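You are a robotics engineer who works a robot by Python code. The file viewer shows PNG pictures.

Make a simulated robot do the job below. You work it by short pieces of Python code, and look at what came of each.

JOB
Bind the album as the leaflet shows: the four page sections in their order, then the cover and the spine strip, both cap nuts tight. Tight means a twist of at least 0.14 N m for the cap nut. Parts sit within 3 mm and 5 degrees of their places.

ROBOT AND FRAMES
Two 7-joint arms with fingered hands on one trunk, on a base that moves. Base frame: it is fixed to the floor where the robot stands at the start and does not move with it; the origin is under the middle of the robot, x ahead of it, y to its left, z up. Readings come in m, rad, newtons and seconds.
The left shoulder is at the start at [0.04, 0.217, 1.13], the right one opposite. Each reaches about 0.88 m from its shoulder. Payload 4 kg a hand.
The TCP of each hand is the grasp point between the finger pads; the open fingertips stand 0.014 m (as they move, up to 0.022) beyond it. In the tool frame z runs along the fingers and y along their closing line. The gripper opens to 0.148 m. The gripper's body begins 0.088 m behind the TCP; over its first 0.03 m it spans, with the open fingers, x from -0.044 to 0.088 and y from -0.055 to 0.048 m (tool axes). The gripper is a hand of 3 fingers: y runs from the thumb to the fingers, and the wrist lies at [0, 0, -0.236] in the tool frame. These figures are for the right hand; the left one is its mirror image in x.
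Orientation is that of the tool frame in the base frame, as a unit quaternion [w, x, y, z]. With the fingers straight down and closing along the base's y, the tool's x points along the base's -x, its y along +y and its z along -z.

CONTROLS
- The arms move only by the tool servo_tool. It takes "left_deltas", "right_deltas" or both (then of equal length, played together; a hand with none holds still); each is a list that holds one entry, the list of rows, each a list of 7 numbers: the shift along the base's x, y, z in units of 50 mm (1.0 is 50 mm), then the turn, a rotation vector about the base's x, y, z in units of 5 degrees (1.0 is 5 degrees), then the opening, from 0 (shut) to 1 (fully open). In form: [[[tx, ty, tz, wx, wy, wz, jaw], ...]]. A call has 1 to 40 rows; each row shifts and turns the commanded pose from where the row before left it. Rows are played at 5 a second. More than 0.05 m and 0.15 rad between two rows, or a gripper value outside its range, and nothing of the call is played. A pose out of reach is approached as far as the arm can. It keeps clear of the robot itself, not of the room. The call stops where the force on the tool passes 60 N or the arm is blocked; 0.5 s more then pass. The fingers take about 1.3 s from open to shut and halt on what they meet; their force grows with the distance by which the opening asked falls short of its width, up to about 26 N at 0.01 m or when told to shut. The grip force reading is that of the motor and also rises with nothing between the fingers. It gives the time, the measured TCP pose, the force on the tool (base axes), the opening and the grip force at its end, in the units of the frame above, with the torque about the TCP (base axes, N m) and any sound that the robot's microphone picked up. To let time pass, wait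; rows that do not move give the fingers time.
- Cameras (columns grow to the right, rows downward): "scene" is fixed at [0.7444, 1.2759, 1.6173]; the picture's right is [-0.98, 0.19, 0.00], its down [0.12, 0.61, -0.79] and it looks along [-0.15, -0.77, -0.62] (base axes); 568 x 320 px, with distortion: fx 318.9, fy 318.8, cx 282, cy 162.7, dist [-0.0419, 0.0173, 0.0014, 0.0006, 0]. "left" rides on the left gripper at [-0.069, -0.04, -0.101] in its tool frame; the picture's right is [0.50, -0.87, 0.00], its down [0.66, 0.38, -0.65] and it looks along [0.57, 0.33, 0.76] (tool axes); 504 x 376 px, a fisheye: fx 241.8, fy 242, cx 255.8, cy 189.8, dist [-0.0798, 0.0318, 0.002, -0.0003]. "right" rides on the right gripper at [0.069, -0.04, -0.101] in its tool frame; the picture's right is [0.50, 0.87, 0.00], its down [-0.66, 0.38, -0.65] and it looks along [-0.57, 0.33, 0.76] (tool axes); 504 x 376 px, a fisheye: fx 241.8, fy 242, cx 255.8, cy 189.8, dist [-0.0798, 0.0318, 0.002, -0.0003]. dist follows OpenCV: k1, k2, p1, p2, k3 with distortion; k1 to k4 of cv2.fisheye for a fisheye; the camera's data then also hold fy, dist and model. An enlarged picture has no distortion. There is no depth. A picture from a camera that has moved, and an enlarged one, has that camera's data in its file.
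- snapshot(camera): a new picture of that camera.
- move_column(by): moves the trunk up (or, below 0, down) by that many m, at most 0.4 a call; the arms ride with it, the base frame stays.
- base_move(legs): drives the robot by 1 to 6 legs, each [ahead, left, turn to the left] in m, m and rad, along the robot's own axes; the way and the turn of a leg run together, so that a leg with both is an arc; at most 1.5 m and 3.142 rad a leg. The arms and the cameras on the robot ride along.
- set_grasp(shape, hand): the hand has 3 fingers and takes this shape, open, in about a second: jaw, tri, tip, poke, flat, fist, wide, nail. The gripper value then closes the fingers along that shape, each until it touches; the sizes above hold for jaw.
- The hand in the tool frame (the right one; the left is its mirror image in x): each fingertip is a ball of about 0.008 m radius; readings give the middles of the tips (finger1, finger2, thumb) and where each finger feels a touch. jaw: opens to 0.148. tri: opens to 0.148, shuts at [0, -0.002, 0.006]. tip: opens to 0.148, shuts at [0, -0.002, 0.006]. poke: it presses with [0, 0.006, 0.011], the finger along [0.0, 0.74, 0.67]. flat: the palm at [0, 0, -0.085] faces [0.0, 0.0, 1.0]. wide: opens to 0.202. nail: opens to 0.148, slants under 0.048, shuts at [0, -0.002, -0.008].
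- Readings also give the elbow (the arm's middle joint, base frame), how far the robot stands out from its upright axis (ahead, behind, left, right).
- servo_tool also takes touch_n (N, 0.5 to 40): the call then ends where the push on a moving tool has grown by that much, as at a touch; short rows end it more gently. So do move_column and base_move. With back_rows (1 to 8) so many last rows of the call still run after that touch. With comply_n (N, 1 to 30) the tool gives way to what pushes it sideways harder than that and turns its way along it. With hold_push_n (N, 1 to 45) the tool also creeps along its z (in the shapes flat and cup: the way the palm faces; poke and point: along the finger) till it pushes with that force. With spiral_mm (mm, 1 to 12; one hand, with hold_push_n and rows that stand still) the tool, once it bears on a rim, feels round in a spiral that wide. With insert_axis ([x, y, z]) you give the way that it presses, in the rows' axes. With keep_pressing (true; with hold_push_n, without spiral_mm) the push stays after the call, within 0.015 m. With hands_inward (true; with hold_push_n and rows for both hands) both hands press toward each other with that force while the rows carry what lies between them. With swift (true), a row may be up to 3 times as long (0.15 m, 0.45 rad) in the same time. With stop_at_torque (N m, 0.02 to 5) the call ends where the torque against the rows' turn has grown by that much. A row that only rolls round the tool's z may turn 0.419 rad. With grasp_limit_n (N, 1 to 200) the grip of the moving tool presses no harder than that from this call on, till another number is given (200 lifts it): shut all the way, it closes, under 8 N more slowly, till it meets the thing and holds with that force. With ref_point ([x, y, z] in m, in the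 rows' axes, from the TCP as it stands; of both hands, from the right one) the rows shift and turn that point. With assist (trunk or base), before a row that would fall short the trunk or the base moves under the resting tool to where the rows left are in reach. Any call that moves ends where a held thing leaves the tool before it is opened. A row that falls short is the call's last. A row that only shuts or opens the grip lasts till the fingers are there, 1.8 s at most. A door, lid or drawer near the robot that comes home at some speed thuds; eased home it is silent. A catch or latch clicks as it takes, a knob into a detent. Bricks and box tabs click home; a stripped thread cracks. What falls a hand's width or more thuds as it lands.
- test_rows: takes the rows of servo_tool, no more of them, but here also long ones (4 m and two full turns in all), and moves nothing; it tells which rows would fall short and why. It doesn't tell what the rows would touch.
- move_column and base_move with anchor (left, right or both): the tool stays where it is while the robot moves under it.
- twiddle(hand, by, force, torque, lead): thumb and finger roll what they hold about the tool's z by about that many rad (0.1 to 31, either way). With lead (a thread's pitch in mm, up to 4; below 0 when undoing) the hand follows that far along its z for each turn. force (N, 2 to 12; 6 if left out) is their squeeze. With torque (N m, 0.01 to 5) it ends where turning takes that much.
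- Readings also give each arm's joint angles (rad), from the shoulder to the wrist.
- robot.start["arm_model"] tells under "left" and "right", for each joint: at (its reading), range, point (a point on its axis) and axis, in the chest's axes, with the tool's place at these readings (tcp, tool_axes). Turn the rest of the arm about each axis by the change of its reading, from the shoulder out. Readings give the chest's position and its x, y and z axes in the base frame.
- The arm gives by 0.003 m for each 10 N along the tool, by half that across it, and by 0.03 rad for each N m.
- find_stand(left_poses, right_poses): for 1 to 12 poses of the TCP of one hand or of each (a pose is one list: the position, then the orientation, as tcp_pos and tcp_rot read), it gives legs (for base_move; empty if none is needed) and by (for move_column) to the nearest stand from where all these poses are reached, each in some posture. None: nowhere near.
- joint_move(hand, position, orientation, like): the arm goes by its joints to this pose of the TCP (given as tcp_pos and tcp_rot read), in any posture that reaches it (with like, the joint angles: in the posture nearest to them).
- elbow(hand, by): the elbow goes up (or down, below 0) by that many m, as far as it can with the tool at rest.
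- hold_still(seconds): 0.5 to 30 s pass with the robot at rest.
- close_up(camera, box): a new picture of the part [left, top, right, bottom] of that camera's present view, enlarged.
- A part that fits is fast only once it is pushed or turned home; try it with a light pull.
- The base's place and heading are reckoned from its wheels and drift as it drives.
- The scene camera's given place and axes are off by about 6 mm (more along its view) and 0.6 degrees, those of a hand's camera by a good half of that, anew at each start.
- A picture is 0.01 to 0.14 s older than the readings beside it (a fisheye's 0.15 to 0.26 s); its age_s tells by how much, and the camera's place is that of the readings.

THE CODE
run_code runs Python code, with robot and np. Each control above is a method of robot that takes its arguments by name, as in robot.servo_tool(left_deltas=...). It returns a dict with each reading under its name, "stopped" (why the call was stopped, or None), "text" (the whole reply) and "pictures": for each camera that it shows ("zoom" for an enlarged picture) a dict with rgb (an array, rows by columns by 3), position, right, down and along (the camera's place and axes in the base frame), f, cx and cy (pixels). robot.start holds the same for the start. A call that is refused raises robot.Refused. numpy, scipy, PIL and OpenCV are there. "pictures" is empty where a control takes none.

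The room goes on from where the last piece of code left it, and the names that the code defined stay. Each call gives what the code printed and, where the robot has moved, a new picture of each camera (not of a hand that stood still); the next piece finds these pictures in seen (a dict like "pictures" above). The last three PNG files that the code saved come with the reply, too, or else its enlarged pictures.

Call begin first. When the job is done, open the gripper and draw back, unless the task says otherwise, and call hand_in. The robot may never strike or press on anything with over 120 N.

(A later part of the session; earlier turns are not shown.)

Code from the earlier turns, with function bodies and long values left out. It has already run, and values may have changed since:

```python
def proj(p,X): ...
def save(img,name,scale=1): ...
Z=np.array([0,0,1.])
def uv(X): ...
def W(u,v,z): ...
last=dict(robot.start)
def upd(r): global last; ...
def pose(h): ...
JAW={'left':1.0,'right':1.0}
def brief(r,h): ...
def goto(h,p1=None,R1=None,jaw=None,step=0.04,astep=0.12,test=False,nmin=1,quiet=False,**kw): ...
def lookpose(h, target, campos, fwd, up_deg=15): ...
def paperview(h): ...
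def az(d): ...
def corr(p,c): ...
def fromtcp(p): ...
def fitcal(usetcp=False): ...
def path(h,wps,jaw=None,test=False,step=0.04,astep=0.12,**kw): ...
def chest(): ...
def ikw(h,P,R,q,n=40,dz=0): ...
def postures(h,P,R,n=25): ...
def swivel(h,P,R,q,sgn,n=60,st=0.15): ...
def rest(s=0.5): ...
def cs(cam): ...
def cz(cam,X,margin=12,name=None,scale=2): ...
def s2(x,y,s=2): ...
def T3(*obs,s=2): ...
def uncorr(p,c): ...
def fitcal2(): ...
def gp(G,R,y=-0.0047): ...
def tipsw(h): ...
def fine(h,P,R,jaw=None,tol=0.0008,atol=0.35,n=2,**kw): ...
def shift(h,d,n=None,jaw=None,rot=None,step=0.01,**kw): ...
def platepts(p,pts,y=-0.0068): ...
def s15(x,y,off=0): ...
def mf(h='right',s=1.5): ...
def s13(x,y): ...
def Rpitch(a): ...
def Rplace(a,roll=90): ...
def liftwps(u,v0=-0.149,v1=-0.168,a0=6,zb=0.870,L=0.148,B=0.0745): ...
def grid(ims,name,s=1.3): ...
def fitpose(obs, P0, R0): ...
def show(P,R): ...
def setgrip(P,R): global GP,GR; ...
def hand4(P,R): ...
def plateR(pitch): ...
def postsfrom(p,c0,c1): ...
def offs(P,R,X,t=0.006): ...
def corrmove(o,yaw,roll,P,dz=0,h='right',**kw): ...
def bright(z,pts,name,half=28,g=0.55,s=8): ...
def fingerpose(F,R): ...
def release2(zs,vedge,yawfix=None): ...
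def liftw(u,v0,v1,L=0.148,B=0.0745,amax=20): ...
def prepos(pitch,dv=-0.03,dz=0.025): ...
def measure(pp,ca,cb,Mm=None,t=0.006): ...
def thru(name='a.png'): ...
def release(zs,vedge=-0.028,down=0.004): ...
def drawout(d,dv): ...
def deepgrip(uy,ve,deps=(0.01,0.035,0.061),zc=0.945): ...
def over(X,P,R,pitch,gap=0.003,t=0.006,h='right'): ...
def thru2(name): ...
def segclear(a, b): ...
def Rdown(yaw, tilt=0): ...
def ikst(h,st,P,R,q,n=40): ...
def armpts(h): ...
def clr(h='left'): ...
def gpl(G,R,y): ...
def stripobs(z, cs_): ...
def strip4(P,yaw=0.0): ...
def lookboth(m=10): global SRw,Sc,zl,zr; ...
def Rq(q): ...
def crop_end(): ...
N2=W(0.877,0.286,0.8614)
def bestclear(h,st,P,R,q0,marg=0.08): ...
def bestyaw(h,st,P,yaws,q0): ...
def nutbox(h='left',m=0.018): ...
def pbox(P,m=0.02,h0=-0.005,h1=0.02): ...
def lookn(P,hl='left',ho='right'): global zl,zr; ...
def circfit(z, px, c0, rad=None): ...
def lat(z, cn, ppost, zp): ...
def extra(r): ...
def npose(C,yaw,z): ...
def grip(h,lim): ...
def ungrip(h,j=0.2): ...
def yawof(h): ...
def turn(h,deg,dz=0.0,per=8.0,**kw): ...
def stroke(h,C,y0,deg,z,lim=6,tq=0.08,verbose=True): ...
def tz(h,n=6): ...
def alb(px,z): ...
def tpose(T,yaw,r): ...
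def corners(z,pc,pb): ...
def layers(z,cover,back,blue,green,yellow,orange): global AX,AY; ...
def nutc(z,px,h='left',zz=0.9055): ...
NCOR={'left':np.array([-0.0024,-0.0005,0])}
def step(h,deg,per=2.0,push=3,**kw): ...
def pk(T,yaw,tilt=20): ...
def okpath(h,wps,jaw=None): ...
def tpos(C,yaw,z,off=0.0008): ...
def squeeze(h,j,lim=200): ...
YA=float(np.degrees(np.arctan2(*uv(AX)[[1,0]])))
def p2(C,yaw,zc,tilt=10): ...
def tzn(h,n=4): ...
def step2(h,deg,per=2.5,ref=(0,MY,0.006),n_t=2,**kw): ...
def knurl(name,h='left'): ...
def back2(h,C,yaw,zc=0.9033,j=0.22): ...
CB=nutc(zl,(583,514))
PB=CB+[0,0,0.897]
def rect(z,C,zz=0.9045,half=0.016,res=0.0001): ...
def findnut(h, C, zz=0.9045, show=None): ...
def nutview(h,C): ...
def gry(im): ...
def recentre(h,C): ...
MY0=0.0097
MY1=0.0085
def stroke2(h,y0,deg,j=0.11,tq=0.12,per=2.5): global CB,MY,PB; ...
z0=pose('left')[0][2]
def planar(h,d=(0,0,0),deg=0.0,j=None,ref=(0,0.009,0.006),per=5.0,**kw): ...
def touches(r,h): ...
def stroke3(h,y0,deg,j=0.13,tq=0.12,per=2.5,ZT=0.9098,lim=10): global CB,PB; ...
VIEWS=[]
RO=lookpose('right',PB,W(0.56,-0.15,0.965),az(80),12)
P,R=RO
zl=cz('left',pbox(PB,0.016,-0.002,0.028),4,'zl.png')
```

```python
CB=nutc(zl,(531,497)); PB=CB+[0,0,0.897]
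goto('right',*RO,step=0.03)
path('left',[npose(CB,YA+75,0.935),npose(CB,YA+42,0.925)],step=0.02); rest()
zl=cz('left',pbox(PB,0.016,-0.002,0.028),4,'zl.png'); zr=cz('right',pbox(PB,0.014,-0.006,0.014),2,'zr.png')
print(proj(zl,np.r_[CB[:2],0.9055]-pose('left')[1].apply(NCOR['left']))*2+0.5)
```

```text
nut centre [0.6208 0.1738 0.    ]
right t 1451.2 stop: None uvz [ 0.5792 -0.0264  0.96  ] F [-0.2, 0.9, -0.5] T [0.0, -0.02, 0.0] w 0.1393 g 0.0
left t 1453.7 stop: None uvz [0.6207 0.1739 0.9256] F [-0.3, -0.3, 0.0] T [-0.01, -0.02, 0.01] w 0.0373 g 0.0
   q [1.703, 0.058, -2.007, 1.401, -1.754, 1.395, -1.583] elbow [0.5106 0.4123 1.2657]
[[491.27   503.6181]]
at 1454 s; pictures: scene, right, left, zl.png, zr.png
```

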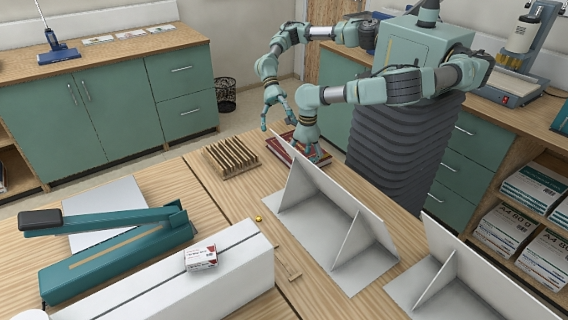

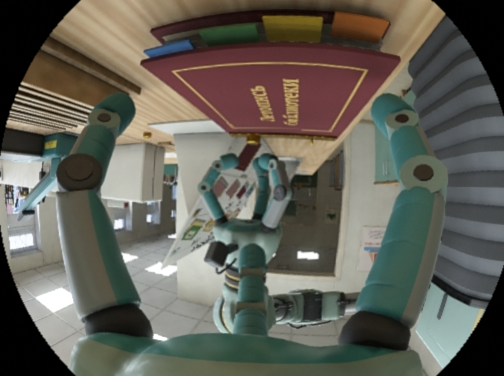

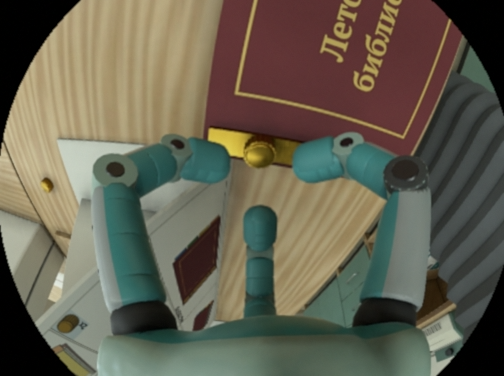

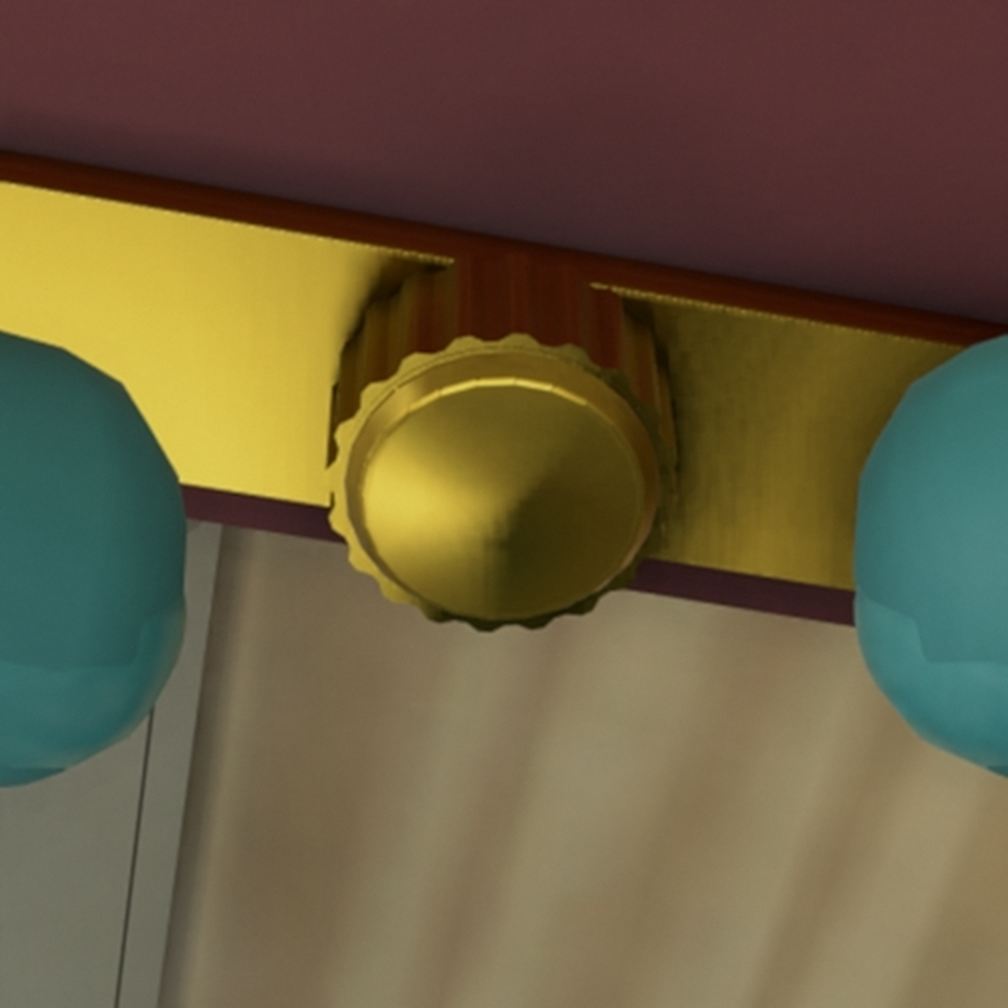

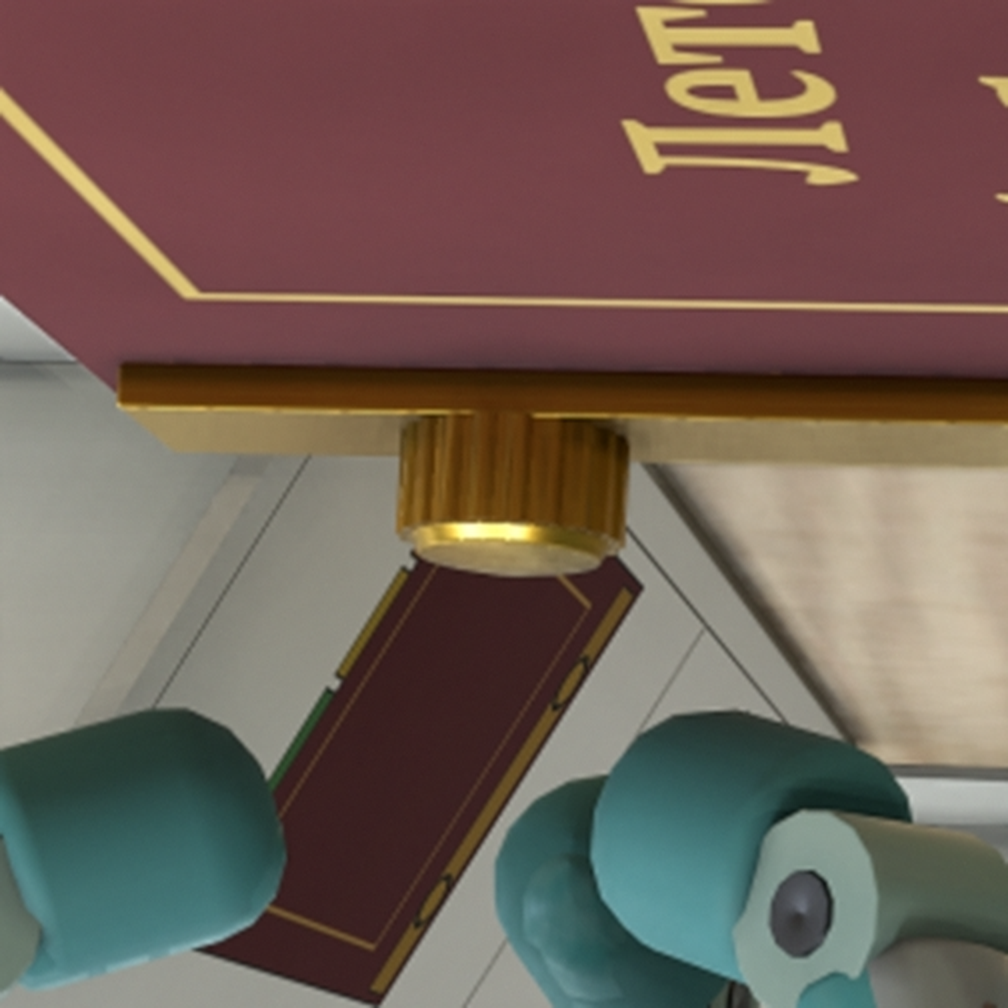

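```python
CB=nutc(zl,(502,503)); PB=CB+[0,0,0.897]
goto('left',*npose(CB,YA+42,0.91),step=0.01); fine('left',*npose(CB,YA+42,0.900),jaw=0.19)
r=shift('left',[0,0,-0.007],n=14,touch_n=1.5); print(mf('left'))
ZS=float(pose('left')[0][2]); print('strip at',ZS)
def side(): return cz('right',pbox(PB,0.014,-0.004,0.012),2)['rgb']
r=upd(robot.servo_tool(left_deltas=[[[0,0,0,0,0,0,0.0]]*6],grasp_limit_n=10)); JAW['left']=0.0
brief(r,'left'); print(r['left_fingertips'],touches(r,'left'),mf('left'),tzn('left'))
ims=[side()]; ims2=[knurl('a')]
for i in range(4):
    r,t1,tn=step2('left',-5,ref=(0,-0.0012,0),stop_at_torque=0.25); print('   w',last['left_width'],'g',last['left_finger_force']); ims.append(side()); ims2.append(knurl('a'))
    if r['stopped'] or tn>0.2 or last['left_width']<0.011: break
save(np.vstack([np.hstack([i[100:400,100:400] for i in ims]),np.hstack([i[100:400,100:400] for i in ims2])]),'k.png',1)
```

```text
nut centre [0.6202 0.1736 0.    ]
left t 1455.4 stop: None uvz [0.6226 0.1747 0.9099] F [1.1, 0.0, 1.2] T [0.02, 0.03, -0.02] w 0.0373 g 0.1
left at [0.6222 0.1742 0.9003] err mm [ 1.1 -0.2  0.3] deg [-0.07 -0.09 -0.41] F [-0.4, -0.3, -0.4]
left t 1462.3 stop: stopped in row 14 (left hand): the force on the tool changed by as much as was asked; the commanded pose now lies on the row's line, as far along as the tool got uvz [0.6216 0.1735 0.8955] F [0.8, -1.0, 1.0] T [0.01, 0.02, 0.02] w 0.028 g 0.1
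    left_touch: [-, -, [0.0045, -0.0169, 0.0004]]
[-0.2837 -0.052   1.54  ]
strip at 0.8955
left t 1466.0 stop: None uvz [0.6208 0.1746 0.8952] F [0.4, -0.1, 0.0] T [-0.02, 0.01, 0.04] w 0.0167 g 10.0
[[-0.0131, 0.0068, -0.0096], [0.013, 0.0071, -0.0091], [0.0001, -0.0161, -0.0088]] [[-10.0, 4.4, -9.0], [8.0, 5.3, -9.2], [0.8, -10.8, -8.5]] [ 0.6549 -0.1732 -0.02  ] 0.034999999999999996
yaw 34.2 z 0.8951 F [ 0.6 -0.3  0.3] Tz 0.04 0.025 nut 0.024 tips [[-13.0, 6.9, -9.0], [14.3, 5.9, -8.6]] touch [[-8.1, 3.5, -9.2], [8.5, 3.3, -8.8], [0.2, -10.8, -9.1]] None []
   w 0.017 g 10.0
yaw 29.6 z 0.8952 F [ 1.2 -0.7  0.3] Tz -0.01 0.03 nut 0.029 tips [[-13.7, 5.5, -9.3], [12.7, 5.5, -9.5]] touch [[-8.1, 4.5, -9.1], [9.1, 3.3, -9.7], [-1.9, -10.7, -8.5]] None []
   w 0.0169 g 10.0
yaw 24.1 z 0.8952 F [-0.5  0.6 -0.1] Tz 0.05 0.03 nut 0.031 tips [[-13.2, 6.2, -9.5], [12.7, 5.5, -9.5]] touch [[-7.7, 4.1, -8.6], [9.6, 2.4, -9.2], [0.3, -11.1, -8.2]] None []
   w 0.0169 g 10.6
yaw 19.7 z 0.8954 F [ 0.  -0.3 -0.3] Tz 0.05 0.075 nut 0.075 tips [[-13.2, 6.2, -9.5], [12.7, 5.5, -9.5]] touch [[-8.1, 3.2, -8.6], [7.5, 3.0, -9.6], [0.8, -10.5, -8.7]] None []
   w 0.0169 g 10.2
at 1477 s; pictures: scene, left, k.png
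```

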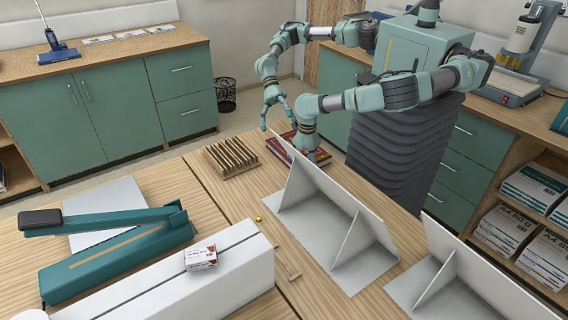

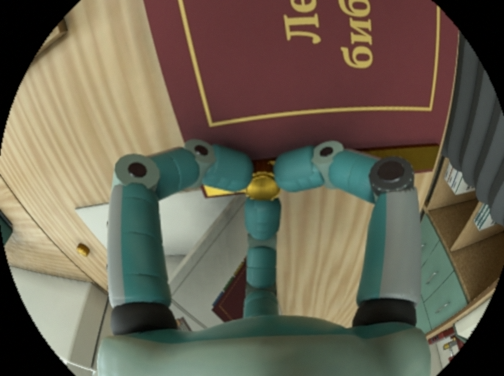

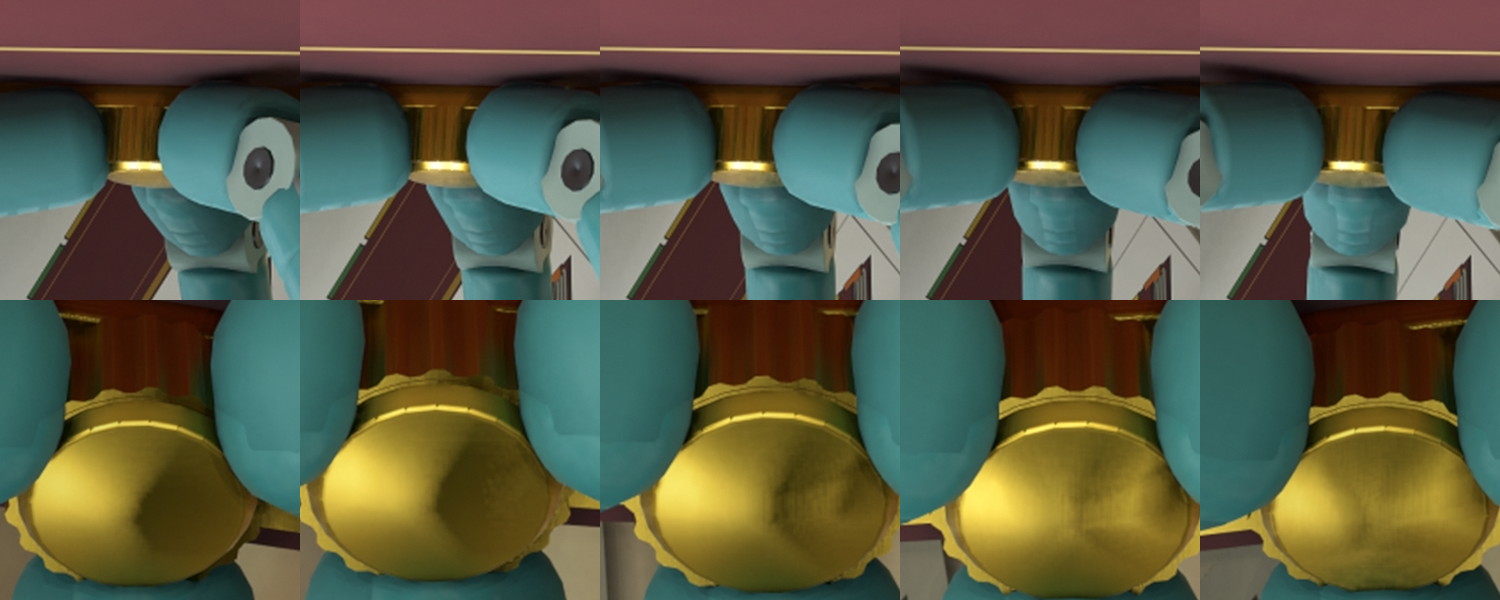

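```python
ims=[side()]; ims2=[knurl('a')]
for i in range(4):
    r,t1,tn=step2('left',-4,per=2,ref=(0,-0.0012,0),n_t=3,stop_at_torque=0.25); print('   w',last['left_width'],'g',last['left_finger_force']); ims.append(side()); ims2.append(knurl('a'))
    if r['stopped'] or tn>0.21 or last['left_width']<0.013: break
save(np.vstack([np.hstack([i[100:400,100:400] for i in ims]),np.hstack([i[100:400,100:400] for i in ims2])]),'k.png',1)
```

```text
yaw 15.3 z 0.8956 F [-1.   0.9  0.3] Tz 0.04 0.03 nut 0.031 tips [[-13.2, 6.0, -8.4], [13.4, 7.3, -9.0]] touch [[-8.3, 3.8, -8.7], [7.8, 2.8, -7.8], [-0.4, -10.3, -9.4]] None []
   w 0.0162 g 10.0
yaw 11.6 z 0.8956 F [-0.2  0.3 -0.2] Tz 0.01 0.023 nut 0.024 tips [[-13.2, 6.0, -8.4], [13.4, 7.3, -9.0]] touch [[-7.3, 3.1, -8.4], [8.0, 4.2, -8.8], [-0.3, -10.3, -8.2]] None []
   w 0.0162 g 9.8
yaw 7.2 z 0.8956 F [ 0.8 -0.8  0.2] Tz 0.04 0.057 nut 0.056 tips [[-13.2, 6.0, -8.4], [13.4, 6.5, -8.7]] touch [[-8.5, 2.7, -9.8], [7.6, 4.4, -9.0], [-0.7, -11.4, -9.7]] None []
   w 0.016 g 10.1
yaw 3.6 z 0.8957 F [ 1.  -0.6  0. ] Tz 0.06 0.037 nut 0.036 tips [[-13.2, 6.0, -8.4], [13.4, 6.5, -8.7]] touch [[-8.2, 3.6, -8.5], [8.3, 3.1, -8.7], [0.2, -10.5, -9.3]] None []
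   w 0.0159 g 10.1
at 1486 s; pictures: scene, left, k.png
```

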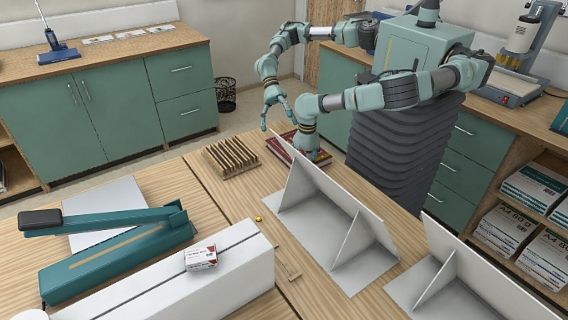

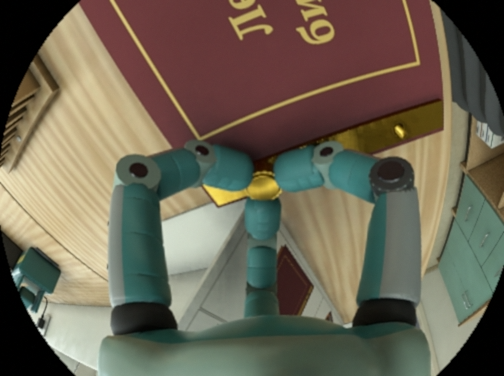

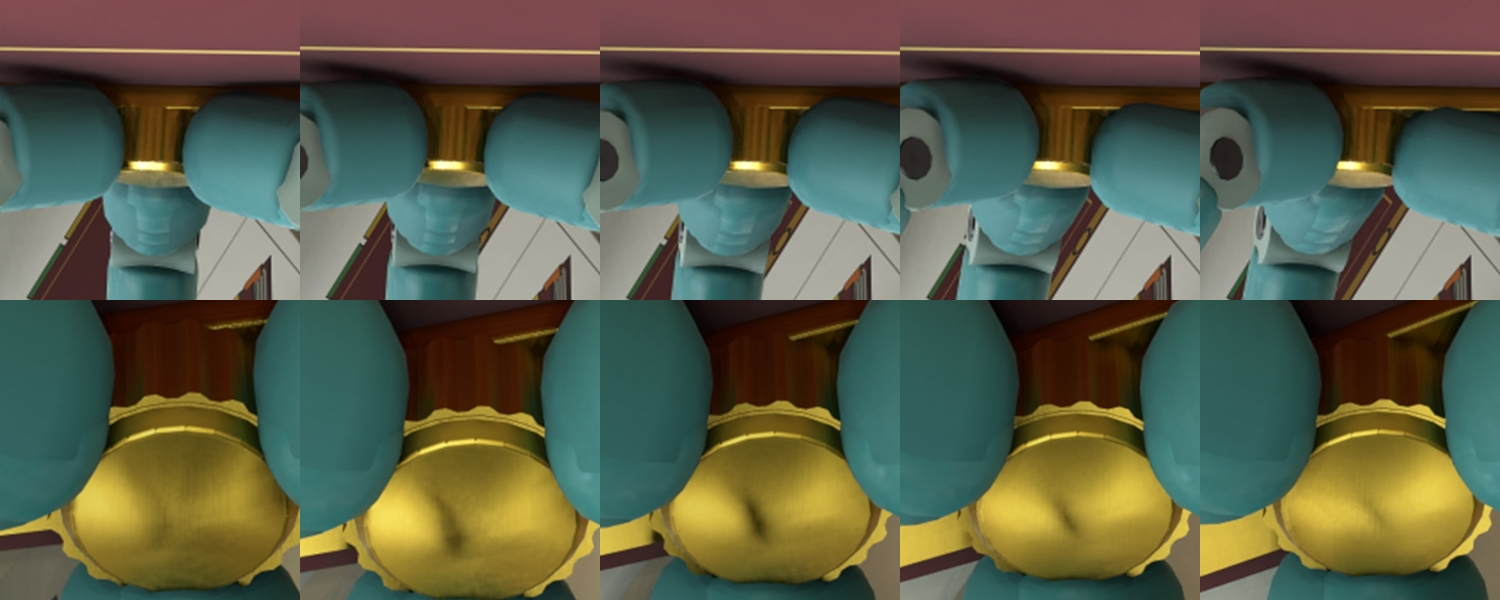

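```python
import inspect
print(CB,uv(CB),PB,YA,JAW)
print(pose('left'))
print(last['text'][:3000])
```

```text
[0.501  0.4048 0.    ] [0.6202 0.1736 0.    ] [0.501  0.4048 0.897 ] -2.435824359808135 {'left': 0.0, 'right': 0.95}
(array([0.5035, 0.4048, 0.8957]), Rotation.from_matrix(array([[-0.4526,  0.8917,  0.001 ],
                            [ 0.8917,  0.4526,  0.0017],
                            [ 0.001 ,  0.0017, -1.    ]])))
time_s: 1486.1
left_tcp_pos: [0.5035, 0.4048, 0.8957]
left_tcp_rot: [0.0, 0.523, 0.852, 0.001]
left_force: [1.3, 0.5, 0.1]
left_mean force: [1.2, -0.19, 0.05]
left_wrist_torque: [0.02, -0.02, 0.03]
left_width: 0.0159
left_finger_force: 10.1
left_shape: nail
left_fingertips: [[-0.0132, 0.006, -0.0084], [0.0134, 0.0065, -0.0087], [0.0001, -0.0161, -0.0088]]
left_touch: [[-0.0071, 0.0025, -0.0088], [0.0076, 0.004, -0.0088], [-0.0001, -0.0112, -0.0085]]
left_joint angles: [1.665, 0.044, -2.056, 1.381, -1.745, 1.318, -2.183]
left_elbow: [0.3068, 0.5747, 1.249]
right_tcp_pos: [0.5423, 0.2051, 0.9597]
right_tcp_rot: [0.186, -0.548, 0.723, 0.377]
right_force: [-0.8, 0.1, -0.1]
right_mean force: [0.15, -0.03, -0.78]
right_wrist_torque: [0.01, 0.01, -0.02]
right_width: 0.1393
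right_finger_force: 0.2
right_shape: jaw
right_fingertips: [[0.0677, 0.039, 0.0048], [-0.0685, 0.0395, 0.0058], [0.0005, -0.0779, 0.006]]
right_joint angles: [1.241, 1.194, -1.511, 1.84, -1.241, 0.909, 0.717]
right_elbow: [0.4133, -0.1952, 1.1776]
trunk travel left (down, up): [-0.4, 0.106]
robot x, y, heading: [0.0175, 0.2257, 0.406]
stands out: [0.576, 0.276, 0.282, 0.616]
chest position: [0.025, 0.2267, 1.2286]
chest axes: [[0.9163, 0.4006, -0.0048], [-0.4006, 0.9163, 0.002], [0.0052, 0.0, 1.0]]
at 1486 s; pictures: none, as the robot has not moved
```

```python
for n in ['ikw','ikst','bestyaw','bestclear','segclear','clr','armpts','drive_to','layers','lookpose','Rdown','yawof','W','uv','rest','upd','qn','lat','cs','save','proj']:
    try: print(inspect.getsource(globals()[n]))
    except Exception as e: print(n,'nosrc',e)
print(N2,uv(N2))
```

```text
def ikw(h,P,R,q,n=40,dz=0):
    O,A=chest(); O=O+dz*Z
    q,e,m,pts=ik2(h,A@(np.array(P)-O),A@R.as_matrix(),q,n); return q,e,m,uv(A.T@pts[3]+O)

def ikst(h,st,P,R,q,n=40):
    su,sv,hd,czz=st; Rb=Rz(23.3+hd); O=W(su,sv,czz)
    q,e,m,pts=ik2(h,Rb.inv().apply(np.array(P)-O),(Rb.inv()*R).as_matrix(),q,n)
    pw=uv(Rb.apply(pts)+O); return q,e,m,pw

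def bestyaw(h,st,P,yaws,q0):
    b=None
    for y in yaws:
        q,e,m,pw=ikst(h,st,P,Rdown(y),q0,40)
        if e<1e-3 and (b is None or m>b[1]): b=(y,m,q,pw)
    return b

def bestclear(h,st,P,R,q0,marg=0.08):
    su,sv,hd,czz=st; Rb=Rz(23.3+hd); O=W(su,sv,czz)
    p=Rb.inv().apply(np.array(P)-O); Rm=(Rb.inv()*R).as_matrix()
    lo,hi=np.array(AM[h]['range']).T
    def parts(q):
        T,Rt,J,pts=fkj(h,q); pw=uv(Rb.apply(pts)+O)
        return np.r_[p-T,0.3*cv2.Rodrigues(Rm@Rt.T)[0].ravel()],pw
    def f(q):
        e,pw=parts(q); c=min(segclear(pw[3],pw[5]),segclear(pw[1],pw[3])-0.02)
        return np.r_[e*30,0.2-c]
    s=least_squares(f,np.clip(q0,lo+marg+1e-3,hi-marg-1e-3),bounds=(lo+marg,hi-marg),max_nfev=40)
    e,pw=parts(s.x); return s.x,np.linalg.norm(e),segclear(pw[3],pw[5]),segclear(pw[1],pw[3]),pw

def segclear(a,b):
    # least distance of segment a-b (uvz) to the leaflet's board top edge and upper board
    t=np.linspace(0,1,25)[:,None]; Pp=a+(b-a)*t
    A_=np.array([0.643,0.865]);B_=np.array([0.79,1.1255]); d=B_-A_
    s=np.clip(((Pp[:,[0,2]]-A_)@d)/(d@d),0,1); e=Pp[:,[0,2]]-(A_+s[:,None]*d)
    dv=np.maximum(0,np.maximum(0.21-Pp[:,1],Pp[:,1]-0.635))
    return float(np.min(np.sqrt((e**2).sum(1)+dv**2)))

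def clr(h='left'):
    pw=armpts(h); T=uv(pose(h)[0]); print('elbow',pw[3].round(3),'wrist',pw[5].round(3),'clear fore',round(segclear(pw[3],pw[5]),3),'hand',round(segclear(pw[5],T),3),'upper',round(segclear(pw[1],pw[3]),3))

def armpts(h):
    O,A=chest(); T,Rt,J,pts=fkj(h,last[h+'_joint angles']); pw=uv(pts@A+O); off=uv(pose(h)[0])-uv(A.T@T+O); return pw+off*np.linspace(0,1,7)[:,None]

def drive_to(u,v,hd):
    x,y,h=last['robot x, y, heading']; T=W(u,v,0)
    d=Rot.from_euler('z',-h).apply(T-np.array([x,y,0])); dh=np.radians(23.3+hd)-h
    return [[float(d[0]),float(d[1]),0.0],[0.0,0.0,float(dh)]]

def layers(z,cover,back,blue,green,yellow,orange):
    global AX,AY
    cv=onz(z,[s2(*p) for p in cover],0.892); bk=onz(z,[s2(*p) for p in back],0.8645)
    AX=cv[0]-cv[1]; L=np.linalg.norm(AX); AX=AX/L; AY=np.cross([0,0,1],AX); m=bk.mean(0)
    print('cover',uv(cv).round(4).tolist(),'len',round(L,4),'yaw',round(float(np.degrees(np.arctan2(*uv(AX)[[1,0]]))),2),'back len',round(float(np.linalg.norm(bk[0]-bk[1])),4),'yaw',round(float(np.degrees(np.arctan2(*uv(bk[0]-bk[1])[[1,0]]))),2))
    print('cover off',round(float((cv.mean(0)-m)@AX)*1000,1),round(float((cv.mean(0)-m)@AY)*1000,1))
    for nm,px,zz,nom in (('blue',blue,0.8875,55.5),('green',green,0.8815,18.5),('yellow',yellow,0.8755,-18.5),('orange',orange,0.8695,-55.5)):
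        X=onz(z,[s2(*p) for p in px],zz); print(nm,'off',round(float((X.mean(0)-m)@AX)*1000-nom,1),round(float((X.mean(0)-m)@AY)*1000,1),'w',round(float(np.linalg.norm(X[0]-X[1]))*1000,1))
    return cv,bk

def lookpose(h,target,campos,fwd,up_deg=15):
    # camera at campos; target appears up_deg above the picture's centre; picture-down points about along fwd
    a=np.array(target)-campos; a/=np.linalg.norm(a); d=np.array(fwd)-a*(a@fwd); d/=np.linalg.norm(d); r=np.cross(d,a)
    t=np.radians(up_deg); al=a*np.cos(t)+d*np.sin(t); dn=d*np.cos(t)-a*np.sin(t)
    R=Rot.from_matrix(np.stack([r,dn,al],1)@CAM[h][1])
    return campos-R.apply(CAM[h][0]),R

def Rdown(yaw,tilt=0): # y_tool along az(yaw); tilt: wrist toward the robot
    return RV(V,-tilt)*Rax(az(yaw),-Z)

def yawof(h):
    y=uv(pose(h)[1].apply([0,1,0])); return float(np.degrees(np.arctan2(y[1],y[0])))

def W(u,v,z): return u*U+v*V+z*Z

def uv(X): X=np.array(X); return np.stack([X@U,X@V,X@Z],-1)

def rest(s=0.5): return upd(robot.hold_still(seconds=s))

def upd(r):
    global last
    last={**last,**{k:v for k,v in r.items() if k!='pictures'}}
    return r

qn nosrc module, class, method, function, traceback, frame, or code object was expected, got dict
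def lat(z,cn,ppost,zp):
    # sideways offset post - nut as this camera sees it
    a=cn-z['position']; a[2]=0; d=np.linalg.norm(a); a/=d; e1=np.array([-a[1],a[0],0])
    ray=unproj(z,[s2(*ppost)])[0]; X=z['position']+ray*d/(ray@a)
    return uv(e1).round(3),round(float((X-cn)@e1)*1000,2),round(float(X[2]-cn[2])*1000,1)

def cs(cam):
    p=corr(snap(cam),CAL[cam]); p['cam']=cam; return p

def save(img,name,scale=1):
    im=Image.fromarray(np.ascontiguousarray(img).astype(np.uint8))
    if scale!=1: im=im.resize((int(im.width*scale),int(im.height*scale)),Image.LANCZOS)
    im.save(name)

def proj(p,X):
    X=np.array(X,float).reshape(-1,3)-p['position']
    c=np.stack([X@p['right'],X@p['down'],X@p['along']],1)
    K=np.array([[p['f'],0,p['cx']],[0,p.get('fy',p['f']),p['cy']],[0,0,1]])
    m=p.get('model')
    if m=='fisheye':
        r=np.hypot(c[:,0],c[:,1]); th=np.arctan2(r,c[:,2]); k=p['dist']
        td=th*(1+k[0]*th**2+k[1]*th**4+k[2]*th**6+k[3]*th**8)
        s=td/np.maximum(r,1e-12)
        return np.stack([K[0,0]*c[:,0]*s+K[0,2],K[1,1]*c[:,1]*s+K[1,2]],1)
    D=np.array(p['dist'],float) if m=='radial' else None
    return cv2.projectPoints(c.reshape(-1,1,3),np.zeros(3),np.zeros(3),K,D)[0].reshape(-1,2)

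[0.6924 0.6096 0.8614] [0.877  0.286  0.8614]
at 1486 s; pictures: none, as the robot has not moved
```

```python
def back(h,C,yaw,z=0.8975,j=0.2):
    if JAW[h]<j-0.01: ungrip(h,j)
    p,R=pose(h); r=goto(h,*npose(C,yawof(h),z),quiet=True,nmin=2)
    r=goto(h,*npose(C,yaw,z),quiet=True,astep=0.1); 
    if r['stopped']: print('STOP',r['stopped'])
    return fine(h,*npose(C,yaw,z))
def seatgrip(h,lim=10):
    r=shift(h,[0,0,-0.005],n=10,touch_n=1.5)
    r=upd(robot.servo_tool(**{h+'_deltas':[[[0,0,0,0,0,0,0.0]]*6]},grasp_limit_n=lim)); JAW[h]=0.0
    r=rest(); print('grip w',r[h+'_width'],'g',r[h+'_finger_force'],'z',round(float(pose(h)[0][2]),4),'F',uv(r[h+'_mean force']).round(1),touches(r,h)); return r
print(uv(pose('left')[0]-0.0012*az(yawof('left'))))
back('left',CB,YA+42)
lookn(PB)
```

```text
[0.6214 0.1726 0.8957]
left at [0.622  0.173  0.8972] err mm [ 0.9 -1.4 -0.3] deg [-0.09  0.07  0.06] F [-0.1, -0.4, -0.3]
at 1493 s; pictures: scene, left, zr.png, zl.png
```

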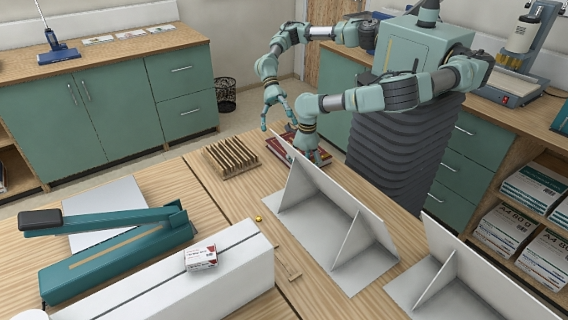

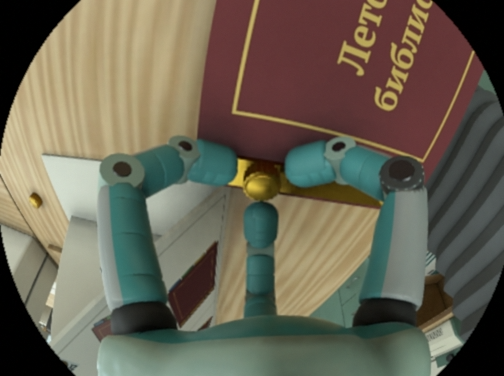

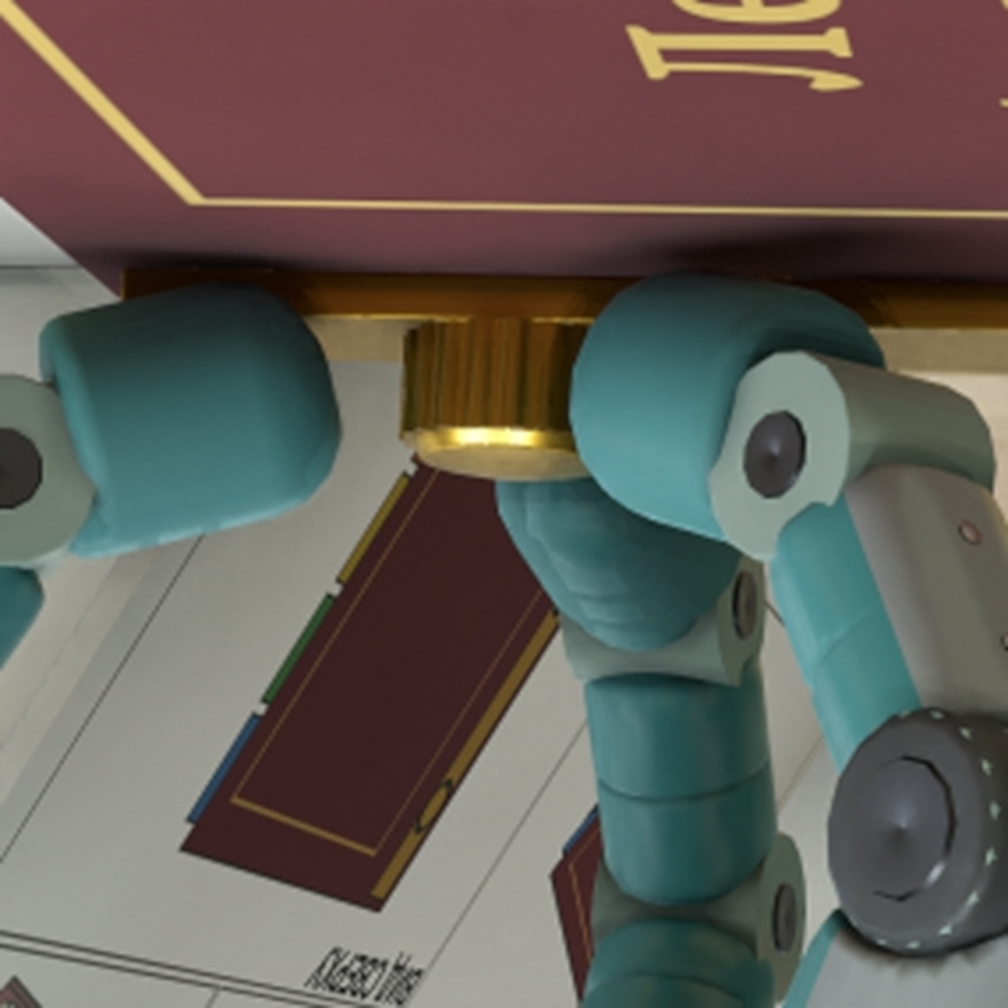

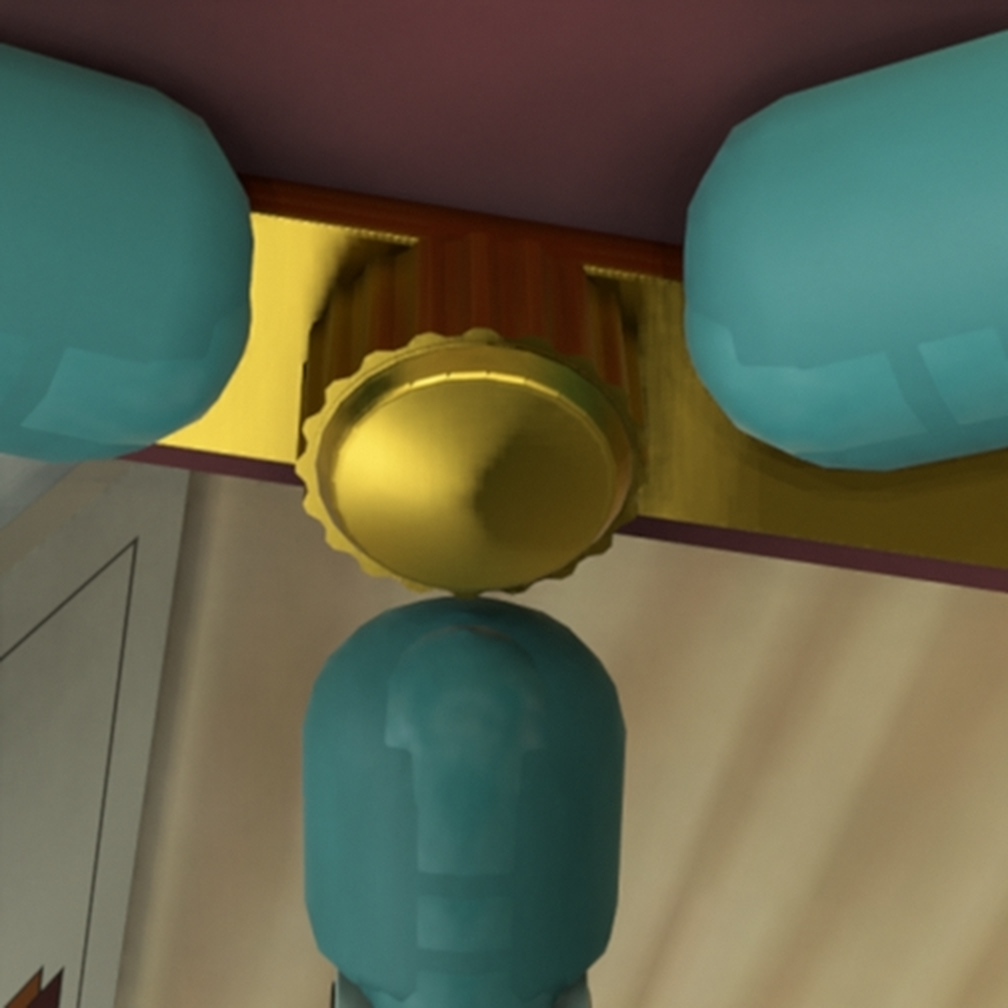

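```python
c=nutc(zl,(471,470))
r=seatgrip('left',10)
k0=knurl('a')
t0=tzn('left',3); print('T0',t0)
r,t1,tn=step2('left',-37,per=2.5,ref=(0,-0.0012,0),n_t=4,stop_at_torque=0.25)
k1=knurl('a')
save(np.concatenate([k0,k1],1),'k.png',1.5)
```

```text
nut centre [0.6207 0.1726 0.    ]
left t 1495.0 stop: stopped in row 7 (left hand): the force on the tool changed by as much as was asked; the commanded pose now lies on the row's line, as far along as the tool got uvz [0.6208 0.1735 0.896 ] F [0.8, -0.5, 2.6] T [-0.02, -0.01, -0.04] w 0.0298 g 0.0
    left_touch: [[-0.0158, 0.0106, -0.0008], -, [0.0044, -0.0172, -0.0006]]
grip w 0.0169 g 7.0 z 0.8941 F [0.8 0.8 0. ] [[-8.2, 5.8, -9.1], [7.4, 3.6, -7.0], [0.4, -9.3, -9.6]]
T0 -0.01
yaw 2.7 z 0.896 F [0.5 0.  0.3] Tz 0.07 0.083 nut 0.083 tips [[-13.0, 8.1, -9.2], [12.1, 7.8, -9.1]] touch [[-7.1, 3.5, -7.8], [7.9, 6.0, -8.2], [0.2, -9.7, -9.4]] None []
at 1504 s; pictures: scene, left, k.png
```

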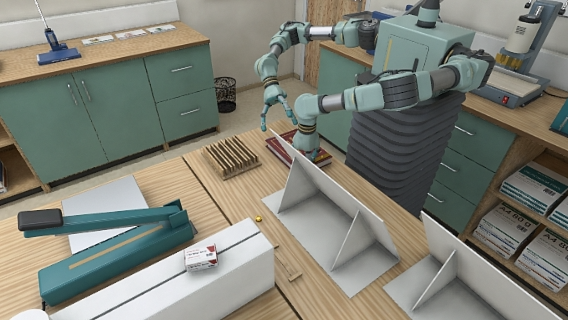

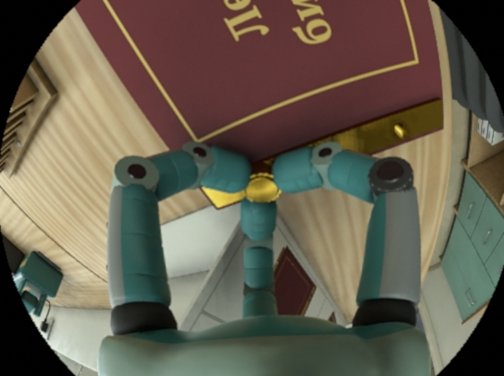

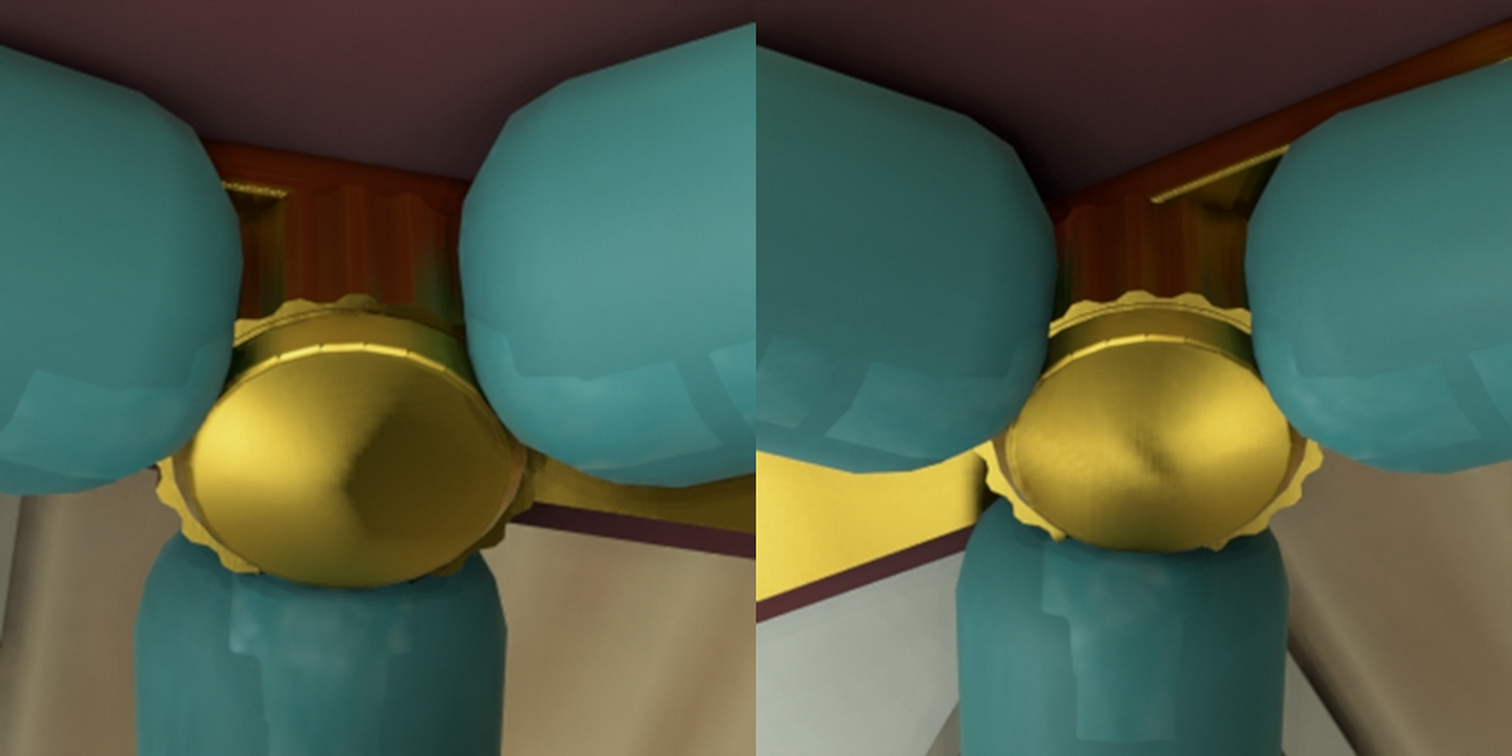

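```python
CB=W(0.6206,0.173,0); PB=CB+0.897*Z
back('left',CB,YA+42)
r=seatgrip('left',12)
k0=knurl('a')
t0=tzn('left',3); print('T0',t0)
ks=[k0]
for i in range(3):
    r,t1,tn=step2('left',-12.5,per=2.5,ref=(0,-0.0012,0),n_t=4,stop_at_torque=0.25)
    ks.append(knurl('a'))
    if tn>0.2 or r['stopped']: break
save(np.concatenate(ks,1),'k.png',1)
```

```text
left at [0.6219 0.1723 0.8966] err mm [ 0.3 -1.5 -0.9] deg [-0.02  0.16 -0.05] F [-0.1, -0.1, -0.4]
left t 1513.3 stop: stopped in row 7 (left hand): the force on the tool changed by as much as was asked; the commanded pose now lies on the row's line, as far along as the tool got uvz [0.6204 0.1739 0.8952] F [0.4, -0.5, 0.2] T [-0.01, -0.03, -0.02] w 0.0294 g 0.1
grip w 0.0158 g 8.1 z 0.8949 F [ 0.9  0.2 -0.1] [[-8.9, 4.2, -9.1], [7.3, 3.2, -7.7], [-0.3, -10.0, -9.6]]
T0 0.0
yaw 27.4 z 0.8953 F [-0.5  1.1 -0. ] Tz 0.05 0.043 nut 0.044 tips [[-11.5, 5.9, -9.5], [13.6, 6.7, -8.2]] touch [[-8.2, 4.6, -7.2], [8.9, 3.6, -7.1], [1.1, -10.0, -8.1]] None []
yaw 14.9 z 0.8952 F [ 1.4  2.  -0.5] Tz 0.05 0.058 nut 0.059 tips [[-12.8, 5.6, -8.8], [13.6, 6.7, -8.2]] touch [[-7.6, 3.1, -6.7], [8.5, 4.9, -7.0], [0.0, -9.7, -8.2]] None []
yaw 2.4 z 0.8951 F [0.7 0.1 0.1] Tz 0.09 0.07 nut 0.07 tips [[-12.8, 5.6, -8.8], [13.6, 6.7, -8.2]] touch [[-7.8, 3.0, -8.2], [7.8, 5.5, -7.5], [0.1, -9.7, -7.6]] None []
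at 1528 s; pictures: scene
```

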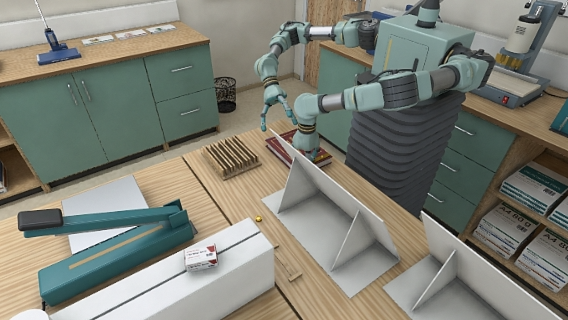

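View k.png

```text
The path k.png is not an absolute path, it should start with `/`. Maybe you meant /k.png?
```

```python
print([k.shape for k in ks])
im=np.concatenate([np.concatenate(ks[:2],1),np.concatenate(ks[2:4],1)],0)
save(im,'k2.png',1.3)
import os; print(os.getcwd())
```

```text
[(504, 504, 3), (504, 504, 3), (504, 504, 3), (504, 504, 3)]
/workdir/runs/start0
at 1528 s; pictures: k2.png
```

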